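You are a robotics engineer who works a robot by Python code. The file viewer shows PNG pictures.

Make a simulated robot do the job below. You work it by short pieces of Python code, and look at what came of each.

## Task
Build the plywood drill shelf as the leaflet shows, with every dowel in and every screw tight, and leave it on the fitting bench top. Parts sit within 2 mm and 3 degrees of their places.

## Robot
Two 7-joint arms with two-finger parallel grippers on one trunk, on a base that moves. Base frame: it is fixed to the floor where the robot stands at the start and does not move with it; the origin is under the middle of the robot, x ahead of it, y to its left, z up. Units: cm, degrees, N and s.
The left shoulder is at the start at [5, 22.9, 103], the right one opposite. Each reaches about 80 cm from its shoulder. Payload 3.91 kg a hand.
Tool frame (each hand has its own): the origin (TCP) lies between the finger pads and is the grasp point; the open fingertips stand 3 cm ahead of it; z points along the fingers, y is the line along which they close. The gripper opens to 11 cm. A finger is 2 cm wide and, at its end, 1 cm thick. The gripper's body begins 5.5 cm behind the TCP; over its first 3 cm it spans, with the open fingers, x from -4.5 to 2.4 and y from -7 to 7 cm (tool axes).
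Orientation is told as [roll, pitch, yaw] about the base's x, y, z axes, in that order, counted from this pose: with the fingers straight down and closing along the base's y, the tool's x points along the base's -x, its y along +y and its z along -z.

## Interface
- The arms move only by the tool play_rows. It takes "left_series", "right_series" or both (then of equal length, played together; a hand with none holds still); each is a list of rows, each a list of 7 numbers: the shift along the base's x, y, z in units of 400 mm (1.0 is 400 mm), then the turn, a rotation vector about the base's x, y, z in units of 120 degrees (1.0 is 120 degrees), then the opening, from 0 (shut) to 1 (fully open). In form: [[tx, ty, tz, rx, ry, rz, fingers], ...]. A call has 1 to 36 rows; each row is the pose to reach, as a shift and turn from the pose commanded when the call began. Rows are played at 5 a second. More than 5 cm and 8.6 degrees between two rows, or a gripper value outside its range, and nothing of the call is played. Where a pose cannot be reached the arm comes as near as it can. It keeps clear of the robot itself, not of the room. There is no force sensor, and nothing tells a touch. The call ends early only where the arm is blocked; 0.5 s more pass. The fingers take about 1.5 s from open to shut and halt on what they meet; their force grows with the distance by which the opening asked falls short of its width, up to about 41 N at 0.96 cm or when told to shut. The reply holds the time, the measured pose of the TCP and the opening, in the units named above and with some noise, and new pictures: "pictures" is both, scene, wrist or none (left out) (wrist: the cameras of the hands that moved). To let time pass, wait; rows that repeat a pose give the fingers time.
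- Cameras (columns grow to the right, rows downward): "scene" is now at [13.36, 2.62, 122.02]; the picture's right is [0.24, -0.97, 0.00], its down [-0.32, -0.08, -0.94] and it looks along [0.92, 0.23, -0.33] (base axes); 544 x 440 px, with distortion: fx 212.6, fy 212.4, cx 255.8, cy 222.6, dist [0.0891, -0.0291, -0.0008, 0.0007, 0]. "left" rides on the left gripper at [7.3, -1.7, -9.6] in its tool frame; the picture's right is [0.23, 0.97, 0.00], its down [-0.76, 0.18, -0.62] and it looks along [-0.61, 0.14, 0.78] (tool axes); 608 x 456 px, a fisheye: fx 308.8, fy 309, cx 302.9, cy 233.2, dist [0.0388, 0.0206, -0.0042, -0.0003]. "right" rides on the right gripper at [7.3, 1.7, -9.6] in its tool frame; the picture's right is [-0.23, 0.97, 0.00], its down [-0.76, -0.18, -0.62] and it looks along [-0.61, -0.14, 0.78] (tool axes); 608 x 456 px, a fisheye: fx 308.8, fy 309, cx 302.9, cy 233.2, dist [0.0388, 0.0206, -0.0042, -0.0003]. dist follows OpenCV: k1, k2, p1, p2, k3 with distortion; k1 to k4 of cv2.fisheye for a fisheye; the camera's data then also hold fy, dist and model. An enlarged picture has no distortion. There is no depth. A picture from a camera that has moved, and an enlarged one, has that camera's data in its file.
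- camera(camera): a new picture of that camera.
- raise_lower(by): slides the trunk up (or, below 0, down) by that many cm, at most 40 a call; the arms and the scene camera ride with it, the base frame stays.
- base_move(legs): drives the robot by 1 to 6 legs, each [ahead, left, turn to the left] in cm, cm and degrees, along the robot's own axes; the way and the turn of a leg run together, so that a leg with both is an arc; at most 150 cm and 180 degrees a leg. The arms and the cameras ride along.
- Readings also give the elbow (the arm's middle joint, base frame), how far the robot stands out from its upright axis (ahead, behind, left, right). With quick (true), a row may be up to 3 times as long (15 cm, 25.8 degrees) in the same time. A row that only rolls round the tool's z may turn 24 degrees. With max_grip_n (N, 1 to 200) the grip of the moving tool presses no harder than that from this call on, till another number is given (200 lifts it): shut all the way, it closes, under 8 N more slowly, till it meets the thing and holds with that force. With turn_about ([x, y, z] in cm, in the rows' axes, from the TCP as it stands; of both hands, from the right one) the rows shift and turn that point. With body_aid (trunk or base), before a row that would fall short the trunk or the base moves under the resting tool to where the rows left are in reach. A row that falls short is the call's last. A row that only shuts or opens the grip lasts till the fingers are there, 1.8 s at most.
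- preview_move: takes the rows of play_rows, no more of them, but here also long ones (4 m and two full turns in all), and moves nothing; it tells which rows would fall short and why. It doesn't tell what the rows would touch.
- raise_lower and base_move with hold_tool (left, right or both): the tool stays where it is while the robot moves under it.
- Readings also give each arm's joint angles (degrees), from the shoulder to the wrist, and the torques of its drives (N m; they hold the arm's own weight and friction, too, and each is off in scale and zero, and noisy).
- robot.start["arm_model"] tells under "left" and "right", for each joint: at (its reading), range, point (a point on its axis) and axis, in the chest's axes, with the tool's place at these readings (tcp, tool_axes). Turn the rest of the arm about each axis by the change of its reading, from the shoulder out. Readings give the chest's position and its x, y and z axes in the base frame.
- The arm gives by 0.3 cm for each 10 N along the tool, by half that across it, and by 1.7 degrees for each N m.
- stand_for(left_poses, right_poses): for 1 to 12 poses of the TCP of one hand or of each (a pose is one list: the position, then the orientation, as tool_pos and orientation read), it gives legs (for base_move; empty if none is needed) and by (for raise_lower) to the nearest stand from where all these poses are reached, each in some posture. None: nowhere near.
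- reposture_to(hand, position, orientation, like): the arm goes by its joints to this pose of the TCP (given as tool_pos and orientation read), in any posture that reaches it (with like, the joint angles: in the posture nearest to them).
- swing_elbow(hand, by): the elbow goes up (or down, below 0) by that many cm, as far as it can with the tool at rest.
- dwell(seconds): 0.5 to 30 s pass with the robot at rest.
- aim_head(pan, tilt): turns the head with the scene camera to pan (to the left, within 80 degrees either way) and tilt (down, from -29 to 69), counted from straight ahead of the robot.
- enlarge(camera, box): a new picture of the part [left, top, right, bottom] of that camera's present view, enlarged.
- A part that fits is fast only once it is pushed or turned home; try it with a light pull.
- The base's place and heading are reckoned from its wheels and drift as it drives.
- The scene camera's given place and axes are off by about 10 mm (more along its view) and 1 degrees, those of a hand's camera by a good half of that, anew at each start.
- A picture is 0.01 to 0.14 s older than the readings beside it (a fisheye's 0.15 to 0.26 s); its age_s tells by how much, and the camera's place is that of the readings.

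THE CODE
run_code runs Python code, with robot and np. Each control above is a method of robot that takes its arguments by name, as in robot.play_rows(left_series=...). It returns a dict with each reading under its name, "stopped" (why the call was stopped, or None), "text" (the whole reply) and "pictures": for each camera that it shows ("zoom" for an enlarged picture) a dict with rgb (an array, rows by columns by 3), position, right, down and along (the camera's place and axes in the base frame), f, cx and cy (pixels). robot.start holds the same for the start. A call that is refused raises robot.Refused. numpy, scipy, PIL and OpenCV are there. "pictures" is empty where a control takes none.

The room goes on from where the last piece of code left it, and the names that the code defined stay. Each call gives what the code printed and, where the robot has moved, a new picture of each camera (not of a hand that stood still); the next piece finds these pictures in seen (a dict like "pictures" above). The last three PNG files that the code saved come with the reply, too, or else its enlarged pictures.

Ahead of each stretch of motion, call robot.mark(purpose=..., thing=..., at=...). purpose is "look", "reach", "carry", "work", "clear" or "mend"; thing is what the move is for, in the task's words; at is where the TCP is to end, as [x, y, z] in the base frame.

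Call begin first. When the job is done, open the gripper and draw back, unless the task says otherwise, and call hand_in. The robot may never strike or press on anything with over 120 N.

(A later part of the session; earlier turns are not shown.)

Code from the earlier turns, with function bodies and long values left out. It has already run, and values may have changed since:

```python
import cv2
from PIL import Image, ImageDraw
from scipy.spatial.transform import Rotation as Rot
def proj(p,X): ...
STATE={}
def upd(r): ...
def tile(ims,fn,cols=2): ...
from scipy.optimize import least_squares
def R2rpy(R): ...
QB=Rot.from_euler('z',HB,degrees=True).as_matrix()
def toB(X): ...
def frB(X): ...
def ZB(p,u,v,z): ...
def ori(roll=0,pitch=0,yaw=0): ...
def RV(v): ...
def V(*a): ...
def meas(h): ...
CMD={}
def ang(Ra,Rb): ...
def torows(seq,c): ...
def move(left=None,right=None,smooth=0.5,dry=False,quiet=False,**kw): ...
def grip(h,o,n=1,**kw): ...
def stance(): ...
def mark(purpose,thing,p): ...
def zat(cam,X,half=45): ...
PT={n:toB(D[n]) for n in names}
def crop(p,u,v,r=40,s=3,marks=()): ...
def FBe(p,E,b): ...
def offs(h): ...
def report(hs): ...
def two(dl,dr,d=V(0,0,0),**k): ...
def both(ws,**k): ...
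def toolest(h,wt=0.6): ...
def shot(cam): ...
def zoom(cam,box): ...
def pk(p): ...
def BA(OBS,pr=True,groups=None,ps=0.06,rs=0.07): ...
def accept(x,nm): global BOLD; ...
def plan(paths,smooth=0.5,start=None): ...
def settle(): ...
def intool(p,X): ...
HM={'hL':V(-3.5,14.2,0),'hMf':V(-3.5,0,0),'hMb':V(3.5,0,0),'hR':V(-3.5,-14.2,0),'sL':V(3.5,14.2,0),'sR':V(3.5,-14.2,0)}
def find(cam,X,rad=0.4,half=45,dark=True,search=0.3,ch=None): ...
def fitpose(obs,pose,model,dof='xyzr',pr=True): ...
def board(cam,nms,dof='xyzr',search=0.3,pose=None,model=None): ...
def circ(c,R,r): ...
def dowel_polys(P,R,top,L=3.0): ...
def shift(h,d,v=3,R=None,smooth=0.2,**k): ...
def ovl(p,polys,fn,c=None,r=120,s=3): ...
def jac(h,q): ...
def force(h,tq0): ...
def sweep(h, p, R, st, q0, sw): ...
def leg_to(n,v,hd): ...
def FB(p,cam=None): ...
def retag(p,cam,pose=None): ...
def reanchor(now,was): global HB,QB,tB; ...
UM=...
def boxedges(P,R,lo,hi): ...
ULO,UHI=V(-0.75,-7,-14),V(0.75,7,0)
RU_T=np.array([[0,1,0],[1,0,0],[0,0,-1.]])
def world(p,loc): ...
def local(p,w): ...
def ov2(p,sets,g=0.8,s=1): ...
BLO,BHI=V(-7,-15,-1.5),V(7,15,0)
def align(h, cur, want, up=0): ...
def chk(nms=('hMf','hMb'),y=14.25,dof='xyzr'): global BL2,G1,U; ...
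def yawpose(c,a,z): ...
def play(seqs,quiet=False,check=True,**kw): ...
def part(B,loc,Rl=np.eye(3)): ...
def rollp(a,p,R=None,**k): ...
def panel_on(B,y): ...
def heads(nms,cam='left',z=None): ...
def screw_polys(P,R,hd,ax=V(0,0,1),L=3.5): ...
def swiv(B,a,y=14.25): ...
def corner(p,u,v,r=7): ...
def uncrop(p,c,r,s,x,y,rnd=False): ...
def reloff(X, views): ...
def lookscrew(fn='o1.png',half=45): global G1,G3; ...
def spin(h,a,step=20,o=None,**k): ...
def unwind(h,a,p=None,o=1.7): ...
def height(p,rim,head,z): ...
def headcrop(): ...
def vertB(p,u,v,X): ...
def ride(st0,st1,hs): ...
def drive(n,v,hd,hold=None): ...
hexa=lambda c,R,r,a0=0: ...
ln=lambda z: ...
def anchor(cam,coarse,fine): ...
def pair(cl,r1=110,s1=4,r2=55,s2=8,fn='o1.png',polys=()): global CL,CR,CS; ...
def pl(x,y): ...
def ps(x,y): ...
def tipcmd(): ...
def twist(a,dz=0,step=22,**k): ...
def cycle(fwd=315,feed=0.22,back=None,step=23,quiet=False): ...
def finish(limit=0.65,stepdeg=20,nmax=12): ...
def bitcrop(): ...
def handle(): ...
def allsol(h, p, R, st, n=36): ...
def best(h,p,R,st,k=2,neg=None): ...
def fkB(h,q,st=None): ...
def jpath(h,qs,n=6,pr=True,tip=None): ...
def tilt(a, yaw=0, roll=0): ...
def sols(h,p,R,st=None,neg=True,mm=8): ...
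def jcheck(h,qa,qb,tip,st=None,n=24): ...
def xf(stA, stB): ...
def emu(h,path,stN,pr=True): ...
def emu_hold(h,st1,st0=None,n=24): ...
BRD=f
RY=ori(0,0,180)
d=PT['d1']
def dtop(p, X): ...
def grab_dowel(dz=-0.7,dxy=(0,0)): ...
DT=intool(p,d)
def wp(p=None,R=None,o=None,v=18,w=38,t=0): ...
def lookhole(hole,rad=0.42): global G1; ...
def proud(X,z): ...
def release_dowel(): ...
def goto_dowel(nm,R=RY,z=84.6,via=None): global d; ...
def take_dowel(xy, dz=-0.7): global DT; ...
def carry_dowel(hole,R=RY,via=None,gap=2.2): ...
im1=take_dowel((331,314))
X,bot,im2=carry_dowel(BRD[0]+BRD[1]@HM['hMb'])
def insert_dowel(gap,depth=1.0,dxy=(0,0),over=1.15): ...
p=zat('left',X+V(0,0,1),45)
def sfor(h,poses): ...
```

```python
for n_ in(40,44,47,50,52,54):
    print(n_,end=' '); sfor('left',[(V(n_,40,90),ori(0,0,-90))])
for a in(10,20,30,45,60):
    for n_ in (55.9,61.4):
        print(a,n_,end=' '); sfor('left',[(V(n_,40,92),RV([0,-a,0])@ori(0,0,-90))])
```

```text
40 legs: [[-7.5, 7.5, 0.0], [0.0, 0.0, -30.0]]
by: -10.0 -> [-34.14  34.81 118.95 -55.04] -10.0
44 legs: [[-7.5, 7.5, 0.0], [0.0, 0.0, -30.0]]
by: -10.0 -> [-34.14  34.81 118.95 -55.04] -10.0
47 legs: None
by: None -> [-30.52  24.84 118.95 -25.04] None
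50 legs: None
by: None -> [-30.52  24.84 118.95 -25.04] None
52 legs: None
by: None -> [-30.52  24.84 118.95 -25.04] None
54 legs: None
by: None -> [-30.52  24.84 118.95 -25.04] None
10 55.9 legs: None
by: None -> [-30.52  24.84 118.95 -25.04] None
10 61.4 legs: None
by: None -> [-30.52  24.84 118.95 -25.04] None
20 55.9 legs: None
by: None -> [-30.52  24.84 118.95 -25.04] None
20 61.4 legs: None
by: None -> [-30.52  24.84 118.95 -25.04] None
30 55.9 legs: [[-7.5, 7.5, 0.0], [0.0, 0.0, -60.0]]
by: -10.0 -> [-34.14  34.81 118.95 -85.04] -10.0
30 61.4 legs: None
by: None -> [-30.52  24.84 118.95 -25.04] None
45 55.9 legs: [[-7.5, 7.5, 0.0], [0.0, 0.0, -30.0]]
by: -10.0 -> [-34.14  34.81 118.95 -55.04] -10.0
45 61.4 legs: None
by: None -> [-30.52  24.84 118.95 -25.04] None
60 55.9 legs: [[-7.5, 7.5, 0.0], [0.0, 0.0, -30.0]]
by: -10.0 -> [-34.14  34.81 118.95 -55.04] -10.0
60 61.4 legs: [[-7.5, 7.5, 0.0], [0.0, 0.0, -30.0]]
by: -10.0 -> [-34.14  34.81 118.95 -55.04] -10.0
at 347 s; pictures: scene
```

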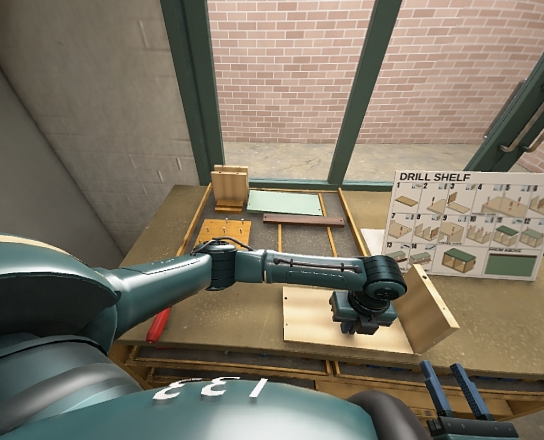

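```python
release_dowel()
move(left=[wp(CMD['left'][0]+V(0,0,2.6),v=12),wp(V(9,9,93),v=20),wp(V(17,20,100),ori(0,0,-160),o=3.4,v=22)]); settle()
X2=BRD[0]+BRD[1]@HM['hMf']
tile([proud(X,79.41),proud(X2,79.41)],'o1.png')
def emu2(h,path,stN,hold=True):
    # base goes to stN under the resting tool, then the path
    st=stance(); seq=[xf(st*(1-s)+stN*s,st)(CMD[h]) for s in np.arange(1,9)/8]
    s=plan({h:path},0.5)[h] if path else []; idx=np.unique(np.linspace(0,len(s)-1,min(len(s),28)).round().astype(int)) if path else []
    seq+=[xf(stN,st)(s[i]) for i in idx]
    t=robot.preview_move(**{h+'_series':torows(seq,CMD[h])})['text']; print(len(seq),t[:200]); return 'fall short' not in t
def lean(a,R=None): return RV([0,-a,0])@(ori(0,0,-90) if R is None else R)
for stN in (V(-30,35.5,108,-75),V(-30,35.5,112,-75),V(-30,35.5,108,-65)):
    print(stN); emu2('right',None,stN)
    for a in (2,3,4,5,6):
        n_=55.95-10*np.sin(np.radians(a))
        print(a,end=' '); emu2('left',[wp(V(48,39.7,99),lean(a)),wp(V(n_-0.5,39.7,97)),wp(V(n_,39.7,89))],stN)
```

```text
left cmd [ 17.  20. 100.] [   0.    0. -160.] | off [0.1  0.17 0.08] [0.01 0.05 0.13] [-0.31 -0.18 -0.11] [-0.41 -0.04 -0.12] | w 3.36 
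   q [75.4, 39.4, -71.3, 104.6, 81.1, -101.3, -72.7] tq [14.33, -0.61, 4.73, 0.66, -0.07, -0.01, 0.06] elbow [ 14.  50. 113.]
[-30.   35.5 108.  -75. ]
8 every row is in reach
2 26 left hand would fall short: row 24, 25, 26 (row 24: the arm is stretched; short by 1.1 cm and 0.0 degrees; no clear posture reaches the last pose from here; it does with the base 7.1 cm ahead and 7.1 
3 26 every row is in reach
4 25 every row is in reach
5 25 every row is in reach
6 25 every row is in reach
[-30.   35.5 112.  -75. ]
8 every row is in reach
2 26 left hand would fall short: row 24, 25, 26 (row 24: the arm is stretched; short by 0.7 cm and 0.0 degrees; no clear posture reaches the last pose from here; it does with the base 7.1 cm ahead and 7.1 
3 26 every row is in reach
4 25 every row is in reach
5 25 every row is in reach
6 25 every row is in reach
[-30.   35.5 108.  -65. ]
8 every row is in reach
2 26 left hand would fall short: row 23, 24, 25, 26 (row 23: the arm is stretched; short by 1.3 cm and 0.0 degrees; no clear posture reaches the last pose from here; it does with the base 7.1 cm ahead and 
3 26 left hand would fall short: row 25, 26 (row 25: the arm is stretched; short by 1.9 cm and 0.0 degrees; no clear posture reaches the last pose from here; it does with the base 7.1 cm ahead and 7.1 to t
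4 25 every row is in reach
5 25 every row is in reach
6 25 every row is in reach
at 351 s; pictures: scene, right, left, o1.png
```

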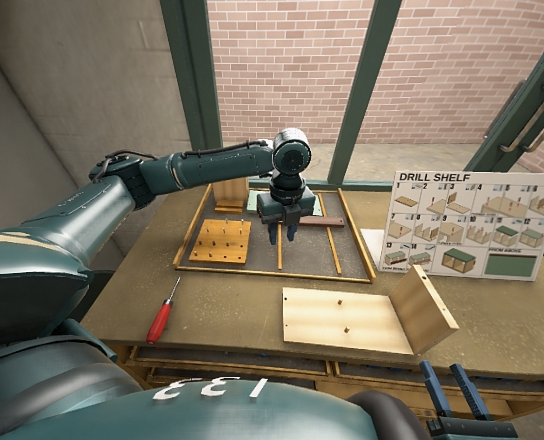

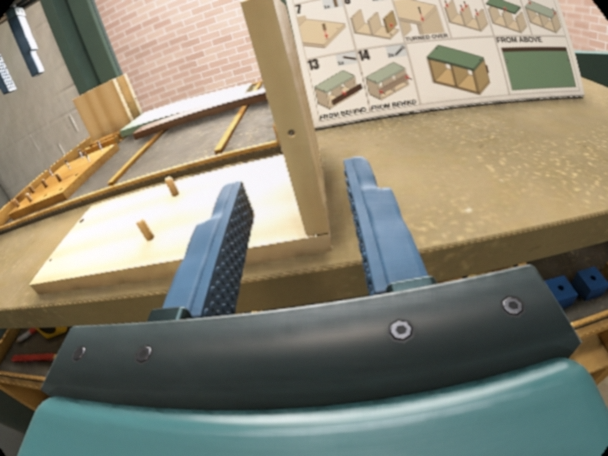

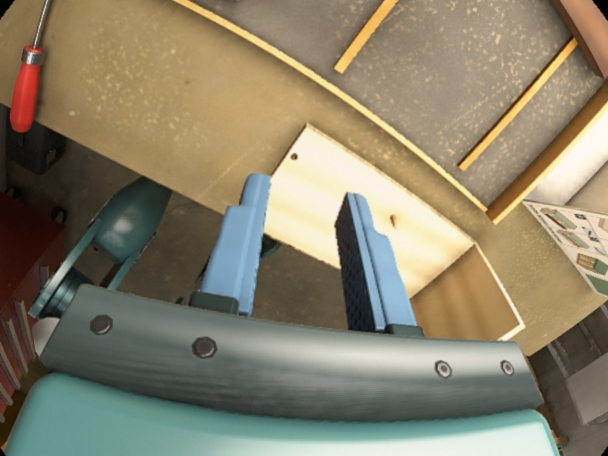

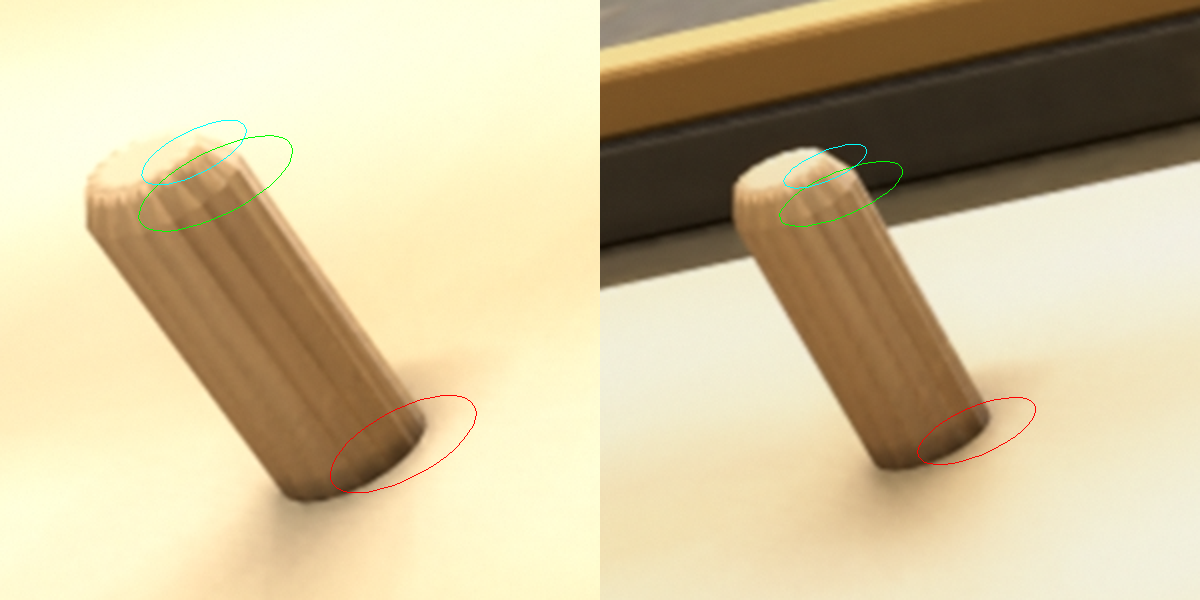

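```python
f,obs,ims=board('scene',['hR','sR'],dof='xyr'); 
mark('reach','divider',V(55.3,39.7,89))
drive(-30.05,35.5,-75,hold='both')
def trunk(by,hold=None):
    r=upd(robot.raise_lower(by=by,**({'hold_tool':hold} if hold else {}))); print('stopped:',r['stopped'],stance()); settle()
    for h in CMD:
        if hold in (h,'both'):
            P,R=meas(h); P2=toB(STATE[h+'_tool_pos']); CMD[h]=[(P+P2)/2,R,CMD[h][2]]
        else: CMD[h][0]=CMD[h][0]+V(0,0,by)
    report(['left','right'])
trunk(-9,'both')
upd(robot.aim_head(pan=52,tilt=34)); settle()
p=shot('scene'); ov2(p,[(boxedges(*BRD,BLO,BHI),'cyan'),([circ(PT[k],np.eye(3),0.4) for k in PT if k[0]=='s' and k[1].isdigit()],'red')],s=2).save('o1.png')
```

```text
fit [ 8.27  3.38 79.41] [  0.    0.  179.8] res mm [-0.01  0.12  0.01 -0.11]
stopped: None t 358.4 [-30.22  35.54 118.8  -72.84]
left cmd [ 17.37  21.8  100.11] [   0.3   -0.  -158.1] | off [-0.01 -0.01 -0.02] [0.01 0.01 0.02] [0. 0. 0.] [ 0.01  0.07 -0.06] | w 3.36 
   q [64.0, 105.2, -67.3, 131.1, 93.2, -83.5, -58.2] tq [2.2, 3.61, 4.44, 0.28, 0.01, -0.03, 0.04] elbow [ 21.  52. 122.]
right cmd [-3.38 -9.75 84.97] [-154.9   89.8   27.1] | off [-0.02  0.08 -0.01] [ 0.02 -0.08  0.01] [0. 0. 0.] [-0.01  0.1  -0.15] | w 4.46 
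   q [60.4, 7.6, -110.8, 54.7, -131.9, -39.5, 22.9] tq [15.81, 0.79, 5.91, 1.88, 0.33, -0.99, 0.09] elbow [-45.  -2. 103.]
stopped: None [-30.26  35.48 109.68 -72.83]
left cmd [ 17.36  21.75 100.15] [   0.3   -0.  -158.1] | off [ 0.    0.04 -0.01] [-0.   -0.04  0.01] [0. 0. 0.] [ 0.02 -0.02 -0.04] | w 3.36 
   q [70.0, 103.0, -52.3, 127.9, 104.8, -101.2, -57.5] tq [2.45, 3.35, 4.38, -0.03, 0.03, 0.02, 0.0] elbow [ 21.  51. 113.]
right cmd [-3.43 -9.81 84.94] [-154.7   89.8   27.2] | off [ 0.03  0.14 -0.02] [-0.03 -0.14  0.02] [0. 0. 0.] [-0.01  0.09 -0.04] | w 4.46 
   q [68.9, 15.9, -105.8, 74.3, -127.5, -27.2, 20.0] tq [15.83, 0.65, 7.25, 2.05, 0.24, -1.01, 0.09] elbow [-49.  -5.  99.]
at 363 s; pictures: scene, right, left, o1.png
```

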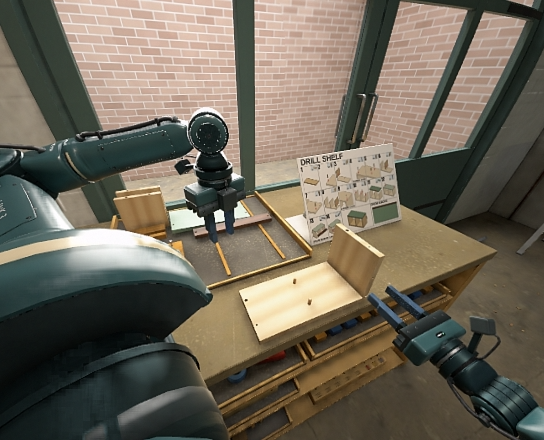

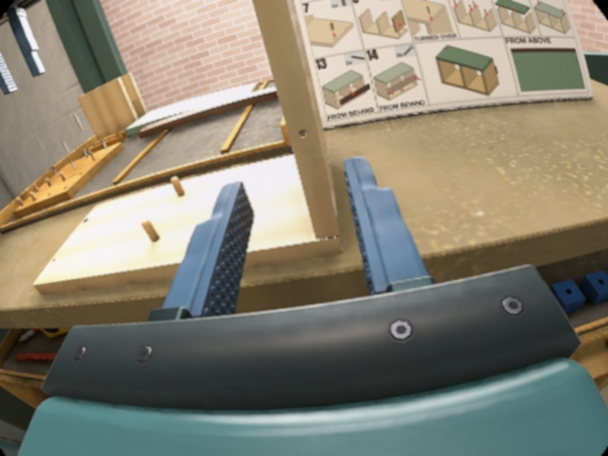

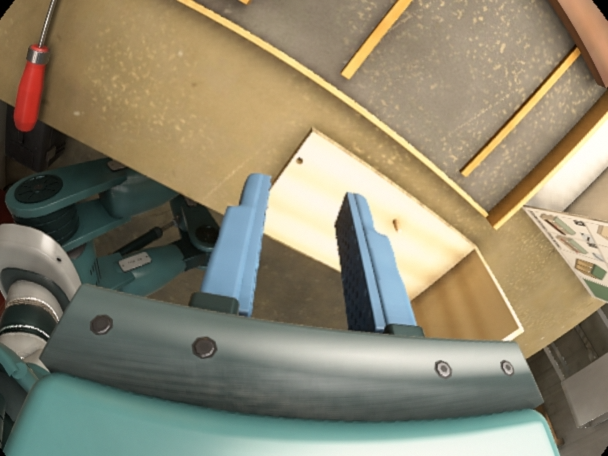

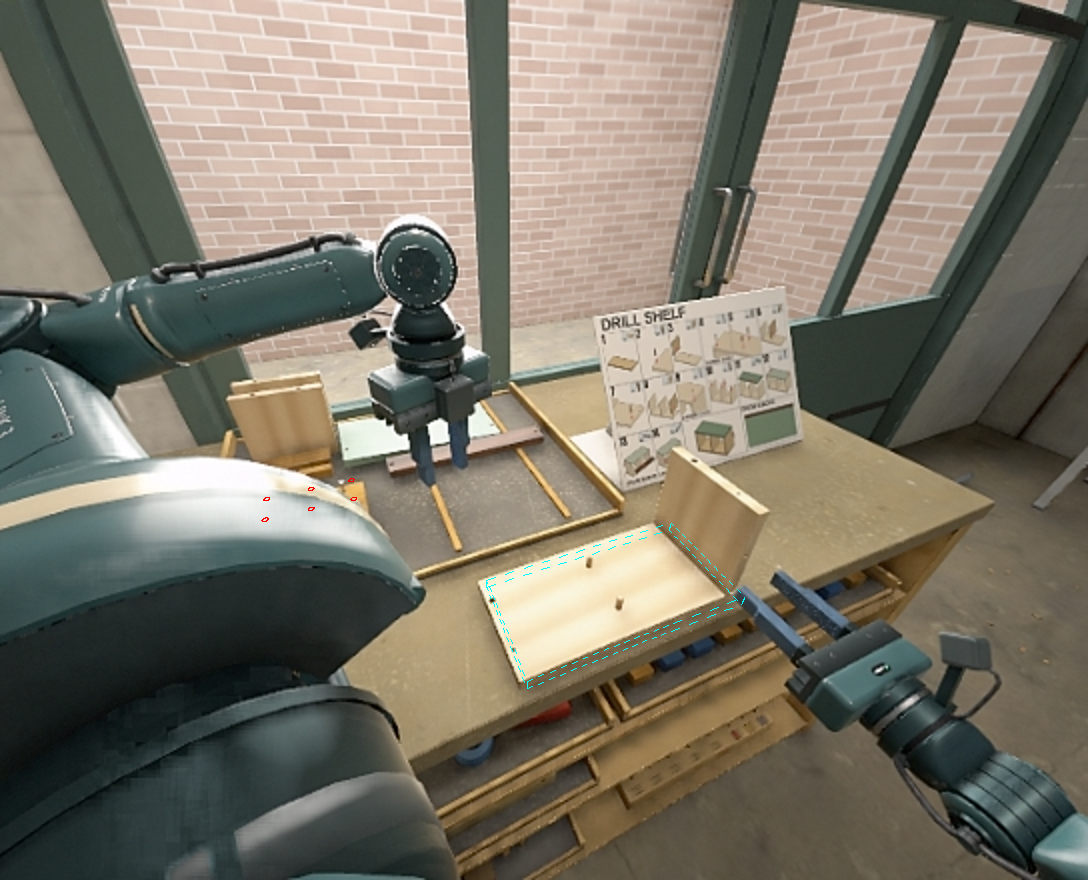

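```python
BRD0=[V(8.3,3.36,79.41),RV([0,0,179.8])]
HM.update({'cFL':V(-7,-15,0),'cBL':V(7,-15,0),'cFR':V(-7,13.5,0),'cBR':V(7,13.5,0)})
f=fitpose([(p,'cFL',239.3,289),(p,'cBL',260.8,341.8),(p,'cFR',328.3,261.3),(p,'cBR',361.8,298.3)],BRD0,HM,'xyr')
f,obs,ims=board('scene',['hR','sR'],dof='xyr',pose=f)
# add the two inner corners, from enlarged pictures
ims2=[]
for k in('cFR','cBR','cFL','cBL'):
    Xc=f[0]+f[1]@HM[k]; pz=zat('scene',Xc,45); u,v=proj(FB(pz),Xc)[0]; ims2.append(crop(pz,u,v,25,4,[((u,v),'red')]))
tile(ims+ims2,'o1.png',6)
```

```text
fit [ 8.97  3.99 79.41] [   0.      0.   -179.39] res mm [ 0.96  2.79 -1.31 -3.45 -3.32  1.21  3.58 -0.01]
fit [ 8.98  4.22 79.41] [   0.      0.   -178.99] res mm [ 0.01  0.04 -0.01 -0.04]
at 363 s; pictures: o1.png
```

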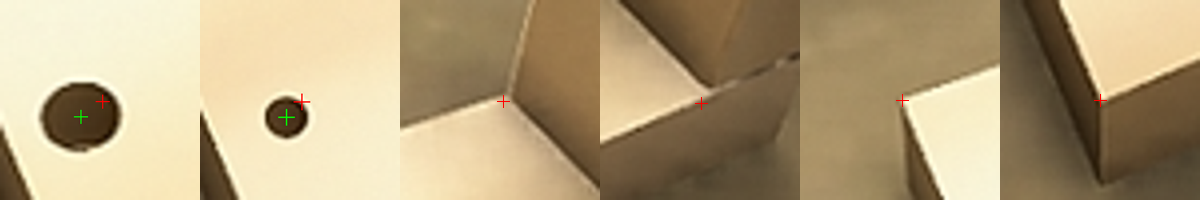

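```python
def addobs(cam,pose,k,xy,model=HM,r=25,s=4,half=45):
    Xc=pose[0]+pose[1]@model[k]; pz=zat(cam,Xc,half); u,v=proj(FB(pz),Xc)[0]
    return (pz,k,int(round(u))-r+xy[0]/s-0.5,int(round(v))-r+xy[1]/s-0.5)
o_=obs+[addobs('scene',f,'cFR',(109,95)),addobs('scene',f,'cBR',(112,90))]
f=fitpose(o_,f,HM,'xyr'); reanchor(f,BRD0); BRD=[BRD0[0].copy(),BRD0[1].copy()]
st=stance(); print('shoulder',st[:3]+RV([0,0,st[3]])@V(5,22.9,0))
print(board('left',['hR'],dof='xy')[0][0])
for a in(3,4,5):
    n_=55.95-10*np.sin(np.radians(a))
    move(left=[wp(V(44,39.7,100),lean(a),v=24),wp(V(n_-0.5,39.7,97)),wp(V(n_,39.7,89))],dry=True)
```

```text
fit [ 9.    4.15 79.41] [   0.     0.  -178.9] res mm [ 0.63 -0.18  0.69 -0.31 -0.53  0.35 -0.78  0.82]
stance [-30.23  35.56 109.68 -74.13]
shoulder [ -6.83  37.01 109.68]
fit [ 8.24  3.36 79.41] [  0.    0.  179.8] res mm [0. 0.]
[ 8.24  3.36 79.41]
18 rows: every row is in reach
18 rows: every row is in reach
17 rows: every row is in reach
at 363 s; pictures: scene, 1483_zoom.png, 1485_zoom.png, 1488_zoom.png
```

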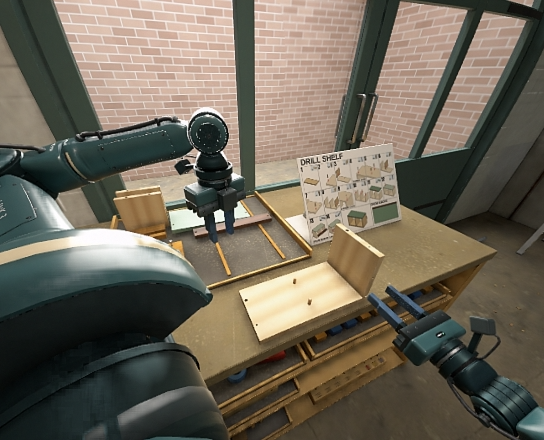

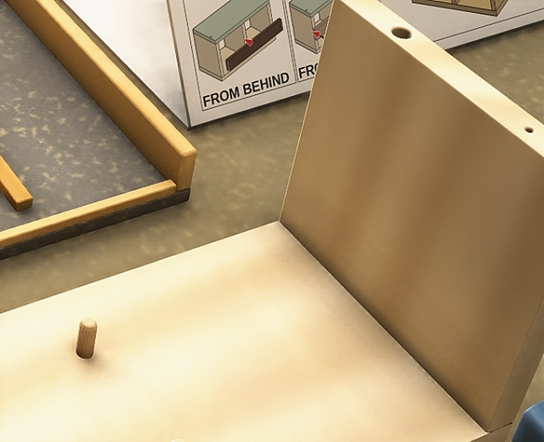

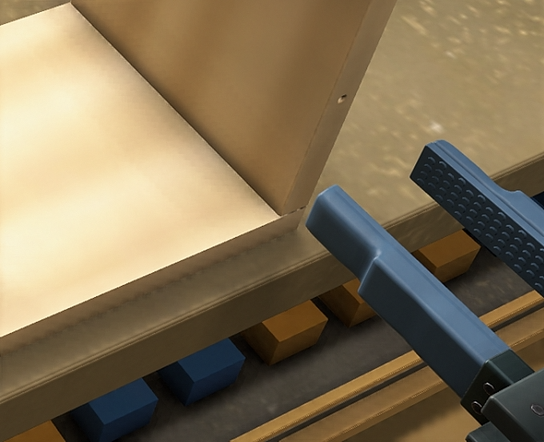

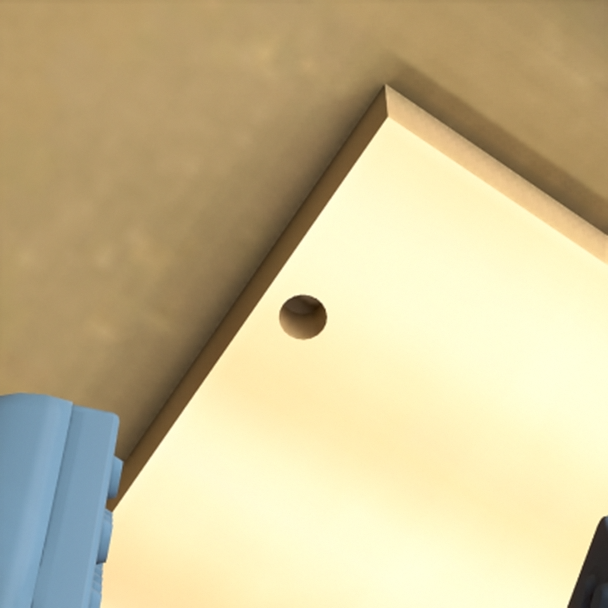

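```python
mark('reach','divider',V(55.3,39.7,89))
move(left=[wp(V(51.8,39.7,98.5),lean(2),v=24,w=42)]); settle()
G1=zat('left',V(53,44,83),75); G2=zat('left',V(50.4,44,80),40)
G4=zat('left',V(58,42,92.85),110)
tile([G1,G2],'o1.png'); Image.fromarray(G4['rgb']).save('o2.png')
```

```text
left cmd [51.8 39.7 98.5] [  2.   0. -90.] | off [ 0.1   0.14 -0.05] [ 0.1   0.2  -0.16] [-0.18  0.39 -0.15] [-0.3   0.3  -0.12] | w 3.36 
   q [58.2, 96.9, -45.6, 39.3, 82.1, -99.2, -72.9] tq [1.38, 8.92, 3.22, 1.24, 0.05, 0.16, 0.11] elbow [ 23.  47. 112.]
at 366 s; pictures: scene, left, o1.png, o2.png
```

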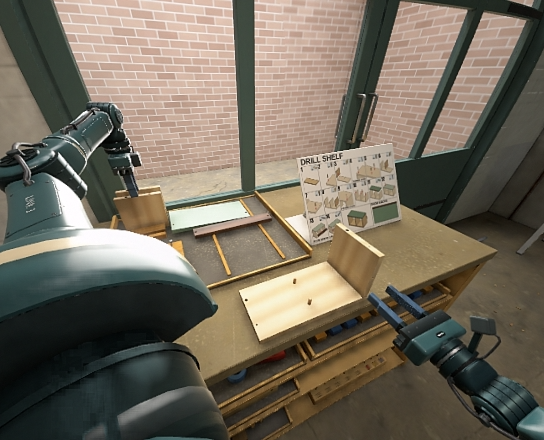

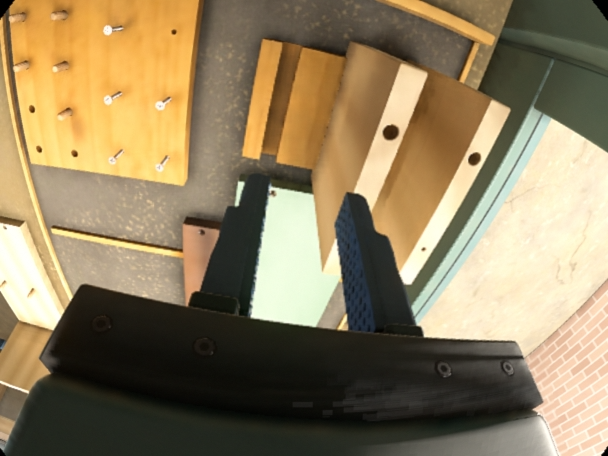

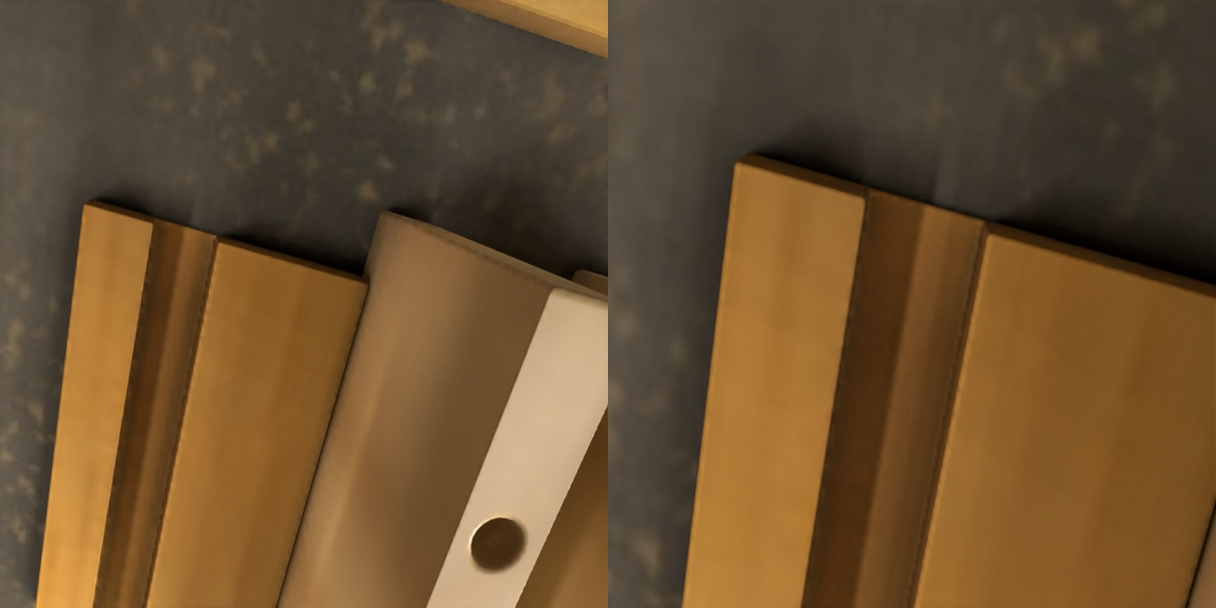

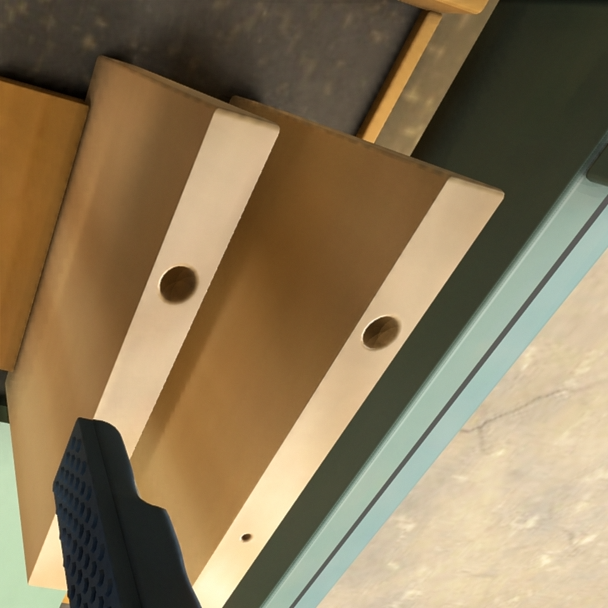

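```python
for nm_,pts in(('near rib front',[(127,168),(82,560)]),('slot near',[(257,205),(200,580)]),('slot far',[(379,240),(312,580)])):
    print(nm_,[ZB(G2,u,v,80.35) for u,v in pts])
print('rib2 far',ZB(G1,366,287,80.35),ZB(G1,285,580,80.35))
print('panel bottom corner',ZB(G1,385,212,78.85))
for k,(u,v) in dict(h2=(178,284),h3=(381,332),p3=(246.5,537.5),F2a=(217,108),F2b=(280,126),B2a=(28,585),F3a=(450,177),F3b=(505,192)).items(): print(k,ZB(G4,u,v,92.85))
for k in('s0','s2','s3','s4'):
    p,a,b,im=find('left',PT[k],0.39,dark=False,ch=2,search=0.6); print(k,ZB(p,a,b,82.67)-PT[k])
g=G2['rgb'].astype(float).mean(2)
import matplotlib; matplotlib.use('Agg')
```

```text
near rib front [array([47.72, 45.22, 80.35]), array([47.72, 40.45, 80.35])]
slot near [array([49.42, 45.21, 80.35]), array([49.43, 40.56, 80.35])]
slot far [array([51.06, 45.19, 80.35]), array([51.03, 40.92, 80.35])]
rib2 far [54.92 45.18 80.35] [54.98 37.34 80.35]
panel bottom corner [55.15 46.74 78.85]
h2 [55.78 43.26 92.85]
h3 [61.31 43.24 92.85]
p3 [61.29 36.16 92.85]
F2a [55.08 46.75 92.85]
F2b [56.5  46.75 92.85]
B2a [55.   32.7  92.85]
F3a [60.62 46.71 92.85]
F3b [62.03 46.72 92.85]
s0 [-0.05 -0.1   0.01]
s2 [ 0.01 -0.08 -0.  ]
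s3 [-0.03 -0.11 -0.  ]
s4 [-0.03 -0.08  0.  ]
Traceback (most recent call last):
  File "code142", line 9, in <module>
    import matplotlib; matplotlib.use('Agg')
    ^^^^^^^^^^^^^^^^^
ModuleNotFoundError: No module named 'matplotlib'
at 366 s; pictures: 1517_zoom.png, 1521_zoom.png, 1525_zoom.png
```

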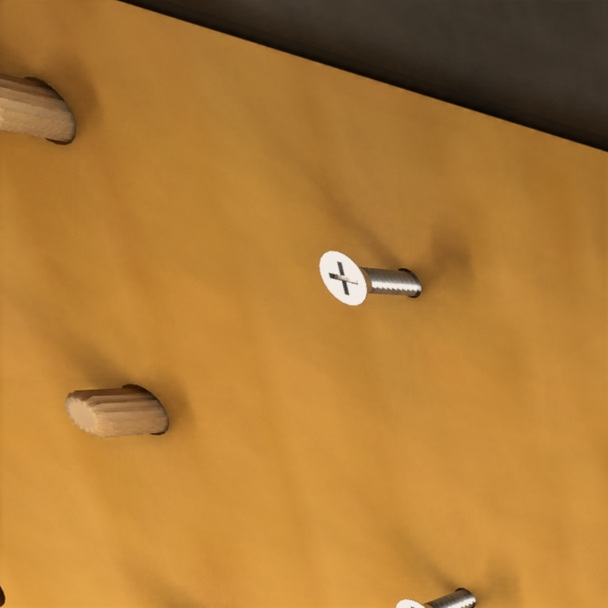

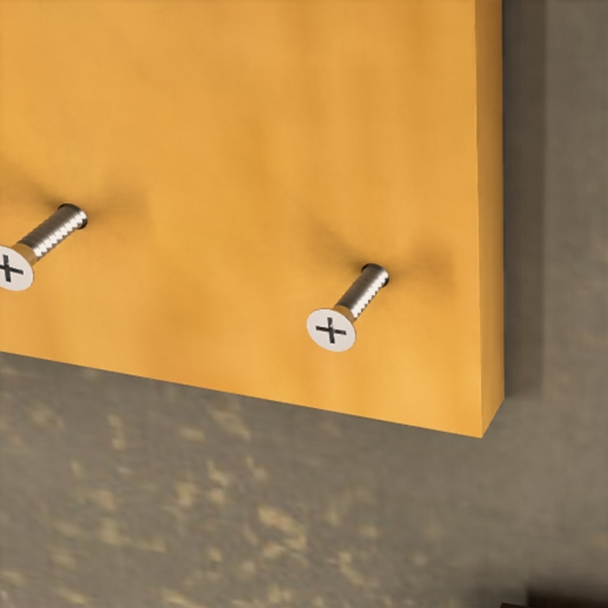

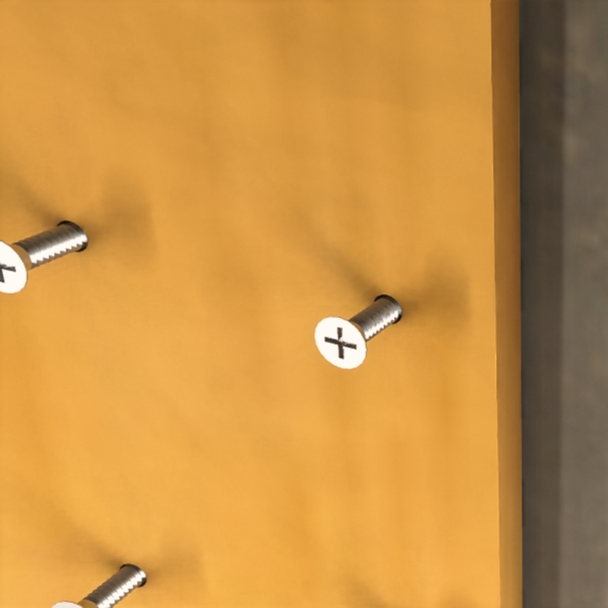

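```python
LAM=3.7; RD_=lean(LAM); sl=np.sin(np.radians(LAM))
gp=lambda z: V(55.70-(z-80.35)*sl,39.73,z)
move(left=[wp(gp(97)+V(0.1,0,0),RD_,o=4.2,v=10),wp(gp(89),v=10)]); settle()
tq0=np.array(STATE['left_joint torques'])
G1=shot('left'); U2=[V(55.78,39.73,92.85),np.eye(3)]
tile([ov2(G1,[(boxedges(*U2,ULO,UHI),'red')]),zat('scene',V(56,40,88),40)],'o1.png')
```

```text
left cmd [55.14 39.73 89.  ] [  3.7   0.  -90. ] | off [-0.06  0.   -0.1 ] [ 0.03  0.06 -0.07] [ 0.05  0.06 -0.18] [ 0.    0.1  -0.12] | w 4.17 
   q [49.5, 83.4, -32.9, 17.6, 72.4, -87.3, -84.1] tq [3.89, 11.14, 1.96, 1.79, -0.04, 0.1, 0.03] elbow [ 24.  41. 108.]
at 369 s; pictures: scene, left, o1.png
```

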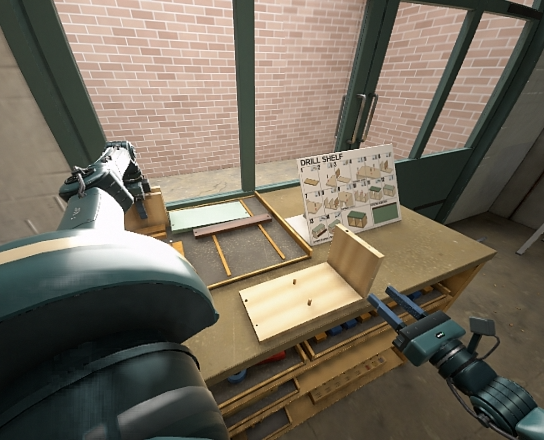

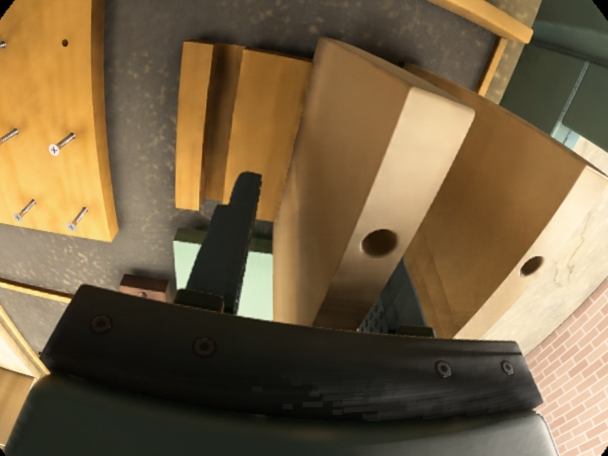

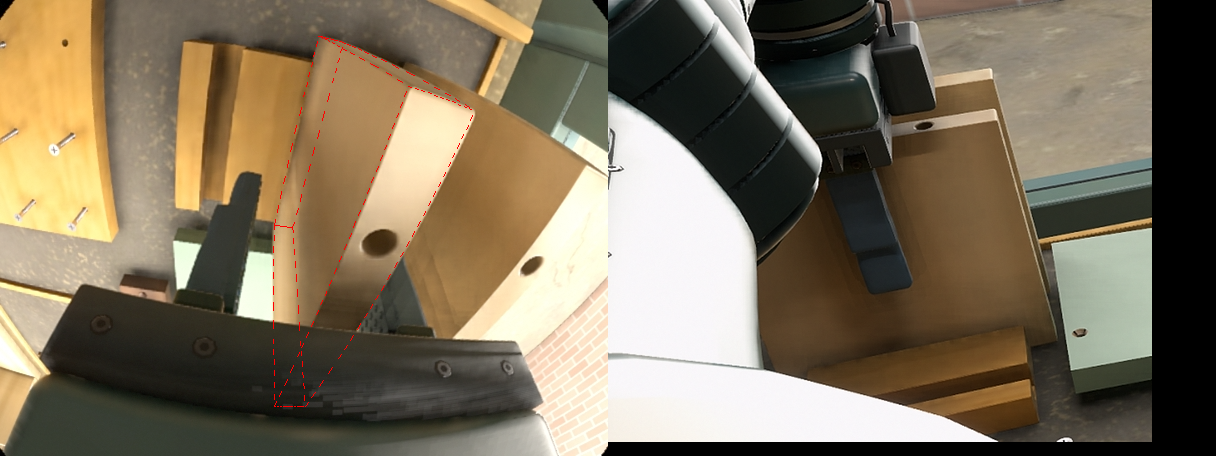

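```python
LAM=3.0; RD_=lean(LAM); sl=np.sin(np.radians(LAM))
play({'left':[[gp(89),RD_,3.2],[gp(89),RD_,2.6]]},quiet=True); grip('left',0,max_grip_n=200); settle()
print(force('left',tq0),offs('left'))
G1=shot('left'); P,R=G1['tool']; Ul=[gp(92.85),RV([0,-LAM,0])]
ov2(G1,[(boxedges(*Ul,ULO,UHI),'red')]).save('o1.png')
```

```text
left cmd [55.25 39.73 89.  ] [  3.   0. -90.] | off [-0.02 -0.01  0.06] [0.06 0.35 0.03] [-0.01 -0.04 -0.22] [-0.   -0.2  -0.32] | w 1.47 
   q [68.0, 79.2, -34.7, 8.0, 56.1, -87.3, -89.3] tq [3.9, 6.38, 1.23, 2.6, 0.03, -0.16, 0.11] elbow [ 24.  39. 109.]
(array([-0.69, -7.83, -2.46]), array([1.42, 0.06, 0.17])) (array([-0.02, -0.01,  0.05]), array([-0.01, -0.03, -0.21]), array([0.06, 0.35, 0.03]), array([-0.  , -0.2 , -0.32]))
at 371 s; pictures: scene, right, left, o1.png
```

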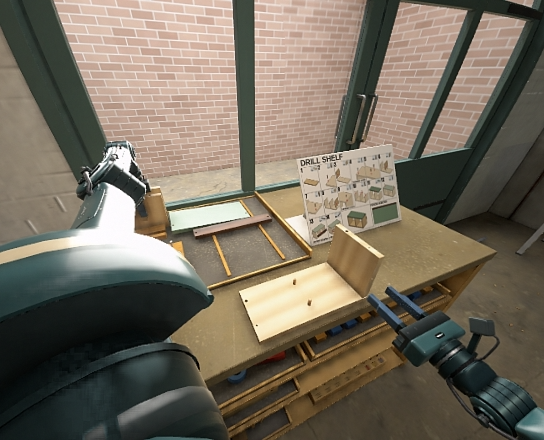

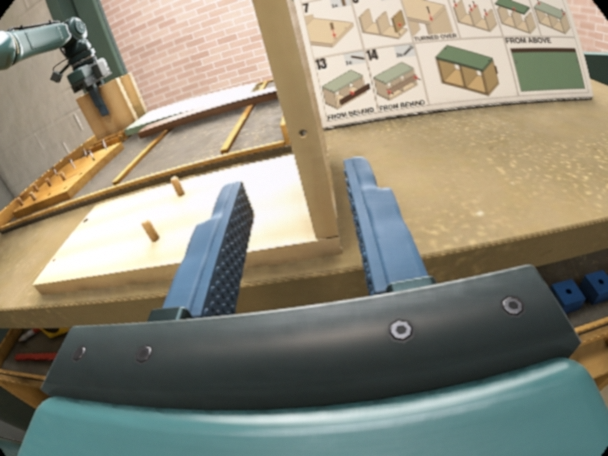

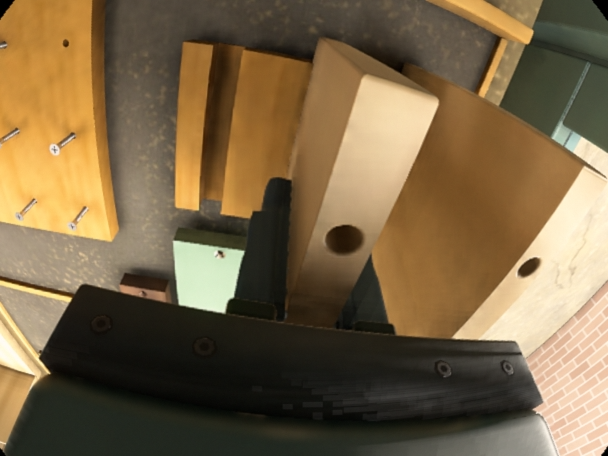

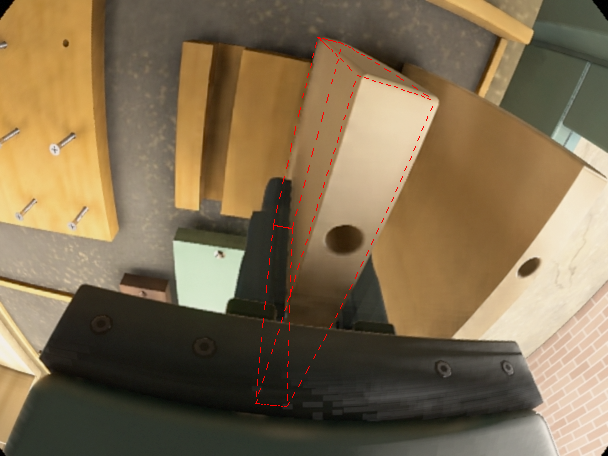

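```python
inh=local(G1,Ul); print(inh)
inh=[V(inh[0][0],0,inh[0][2]),RU_T]
hovD=V(8.3,3.36,82.5+14+inh[0][2]); RP=ori(0,0,179.8)
mark('carry','divider',hovD-V(0,0,3.1))
path=[wp(gp(91.6)-V(0.05,0,0),lean(3.6),v=3.5),wp(V(51,39,96.5),lean(2),v=14),wp(V(12,8,96),ori(0,0,-172),v=24),wp(hovD,RP,v=10)]
move(left=path); settle()
G1=shot('left'); U=world(G1,inh); print(U[0])
G2=zat('right',V(8,3.3,82),60); G3=zat('scene',V(8,3.3,82),45)
dw=[circ(BRD[0]+BRD[1]@HM[k]+V(0,0,z),np.eye(3),r) for k in('hMf','hMb') for z,r in((0,0.4),(2,0.27))]
hl=[circ(U[0]+U[1]@V(0,y,-14),U[1],0.4) for y in(3.5,-3.5)]
tile([ov2(p,[(boxedges(*U,ULO,UHI),'red'),(dw,'cyan'),(hl,'yellow')]) for p in(G2,G3)],'o1.png')
```

```text
[array([-0.1 , -0.01, -3.83]), array([[ 0.,  1., -0.],
       [ 1., -0.,  0.],
       [ 0., -0., -1.]])]
left cmd [ 8.3   3.36 92.67] [  0.    0.  179.8] | off [ 0.06  0.02 -0.09] [ 0.02 -0.   -0.09] [ 0.02  0.24 -0.17] [ 0.    0.2  -0.22] | w 1.47 
   q [66.5, 60.1, -58.0, 113.0, 83.8, -104.7, -57.4] tq [12.17, 2.24, 5.45, 1.37, 0.03, 0.01, 0.03] elbow [ 22.  29. 104.]
[ 8.24  3.37 96.46]
at 376 s; pictures: scene, left, o1.png
```

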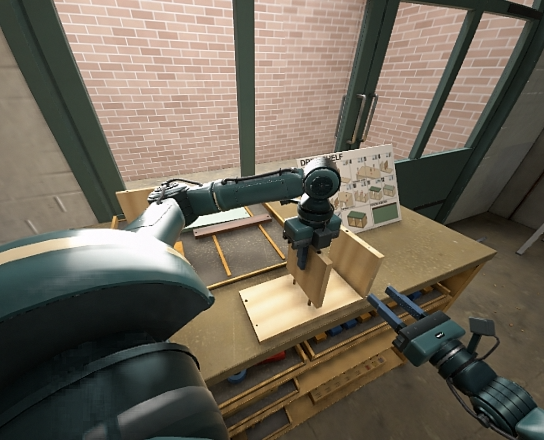

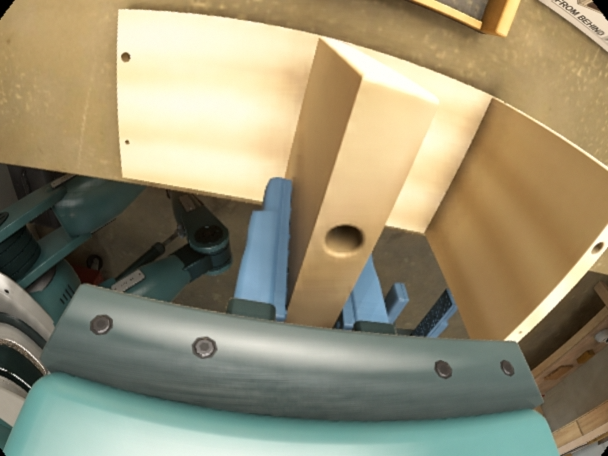

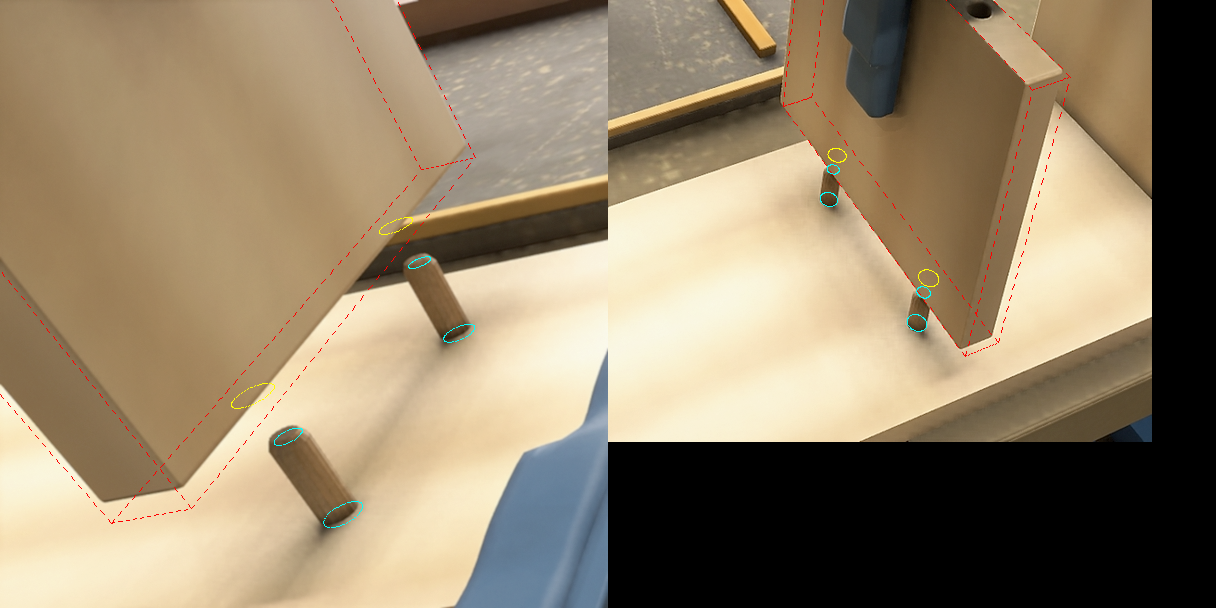

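```python
UM.update({'ba':V(-0.75,-7,-14),'bb':V(0.75,-7,-14),'fa':V(-0.75,7,-14),'fb':V(0.75,7,-14),'Fa':V(-0.75,7,0),'Fb':V(0.75,7,0),'Ba':V(-0.75,-7,0),'Bb':V(0.75,-7,0)})
HM.update({'tMf':V(-3.5,0,2),'tMb':V(3.5,0,2),'tR':V(-3.5,-14.25,2),'s1h':V(-3.5,14.25,14),'s1p':V(3.5,14.25,14)})
CROPS=[]
def crops(items,fn='o1.png',cols=6,span=1.1,half=45):
    # items: (camera, tag, pose, model, name); shows 200 px crops with a grid, the foreseen point in red
    global CROPS; CROPS=[]; ims=[]
    for cam,tag,pose,model,k in items:
        Xc=pose[0]+pose[1]@model[k]; pz=zat(cam,Xc,half); q=FB(pz); u,v=proj(q,Xc)[0]; px=pz['f']/((Xc-q['position'])@q['along'])
        r=span*px; M=np.array([[100/r,0,100-u*100/r-0.5],[0,100/r,100-v*100/r-0.5]])
        a=cv2.warpAffine(pz['rgb'],M,(200,200),flags=cv2.INTER_CUBIC).astype(float); lo,hi=np.percentile(a,1),np.percentile(a,99.5)
        im=Image.fromarray(np.clip((a-lo)/(max(hi-lo,40))*235+10,0,255).astype(np.uint8)); dr=ImageDraw.Draw(im)
        dr.line([94,100,106,100],fill='red'); dr.line([100,94,100,106],fill='red'); dr.text((2,2),'%d %s %s'%(len(CROPS),cam[0],k),fill='magenta')
        for t in range(0,200,20): dr.line([t,196,t,199],fill='cyan'); dr.line([0,t,3,t],fill='cyan')
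        CROPS.append((pz,cam,tag,k,u,v,r/100)); ims.append(im)
    tile(ims,fn,cols)
def picked(xy,cols=6):
    # xy: index -> position in the tiled picture
    out=[]
    for i,(x,y) in xy.items():
        pz,cam,tag,k,u,v,s=CROPS[i]; out.append((pz,cam,tag,k,u+(x-200*(i%cols)-100)*s,v+(y-200*(i//cols)-100)*s))
    return out
def relfit(obs,poses,models,dofs,pr=True,cp=0.25,cr=0.35):
    # poses/models/dofs by tag; each camera may shift and turn a little
    cams=sorted({o[1] for o in obs}); tags=list(poses); qs=[FB(o[0]) for o in obs]
    ix={t:[{'x':0,'y':1,'z':2,'a':3,'b':4,'r':5}[c] for c in dofs[t]] for t in tags}
    def un(y):
        i=0; P={}
        for t in tags:
            x=np.zeros(6); x[ix[t]]=y[i:i+len(ix[t])]; i+=len(ix[t]); P[t]=[poses[t][0]+x[:3],RV(x[3:])@poses[t][1]]
        return P,{c:y[i+6*j:i+6*j+6] for j,c in enumerate(cams)}
    def res(y):
        P,C=un(y); out=[]
        for q,(pz,cam,tag,k,u,v) in zip(qs,obs):
            X=P[tag][0]+P[tag][1]@models[tag][k]; c=C[cam]; X=q['position']+RV(c[3:])@(X-q['position'])+c[:3]
            out+=list((proj(q,X)[0]-[u,v])/(pz['f']/((X-q['position'])@q['along']))*10)
        for c in cams: out+=list(C[c][:3]/cp*0.3)+list(C[c][3:]/cr*0.3)
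        return np.array(out)
    s=least_squares(res,np.zeros(sum(map(len,ix.values()))+6*len(cams))); P,C=un(s.x)
    if pr:
        for t in tags: print(t,P[t][0],Rot.from_matrix(P[t][1]).as_euler('xyz',degrees=True))
        print({c:C[c].round(2) for c in cams}); print([(o[1][0]+o[3],tuple(s.fun[2*i:2*i+2].round(1).tolist())) for i,o in enumerate(obs)])
    return P
it=[('right','U',U,UM,k) for k in('ba','bb','fb')]+[('right','B',BRD,HM,k) for k in('tMf','tMb','sR')]
it+=[('scene','U',U,UM,k) for k in('ba','bb','fa','p')]+[('scene','B',BRD,HM,k) for k in('hR','sR','hMf','hMb','s1h','s1p')]
it+=[('left','U',U,UM,k) for k in('h','fa')]+[('left','B',BRD,HM,k) for k in('hR','sR','cFR','s1h','cFL','s1p')]
crops(it)
```

```text
at 376 s; pictures: o1.png
```

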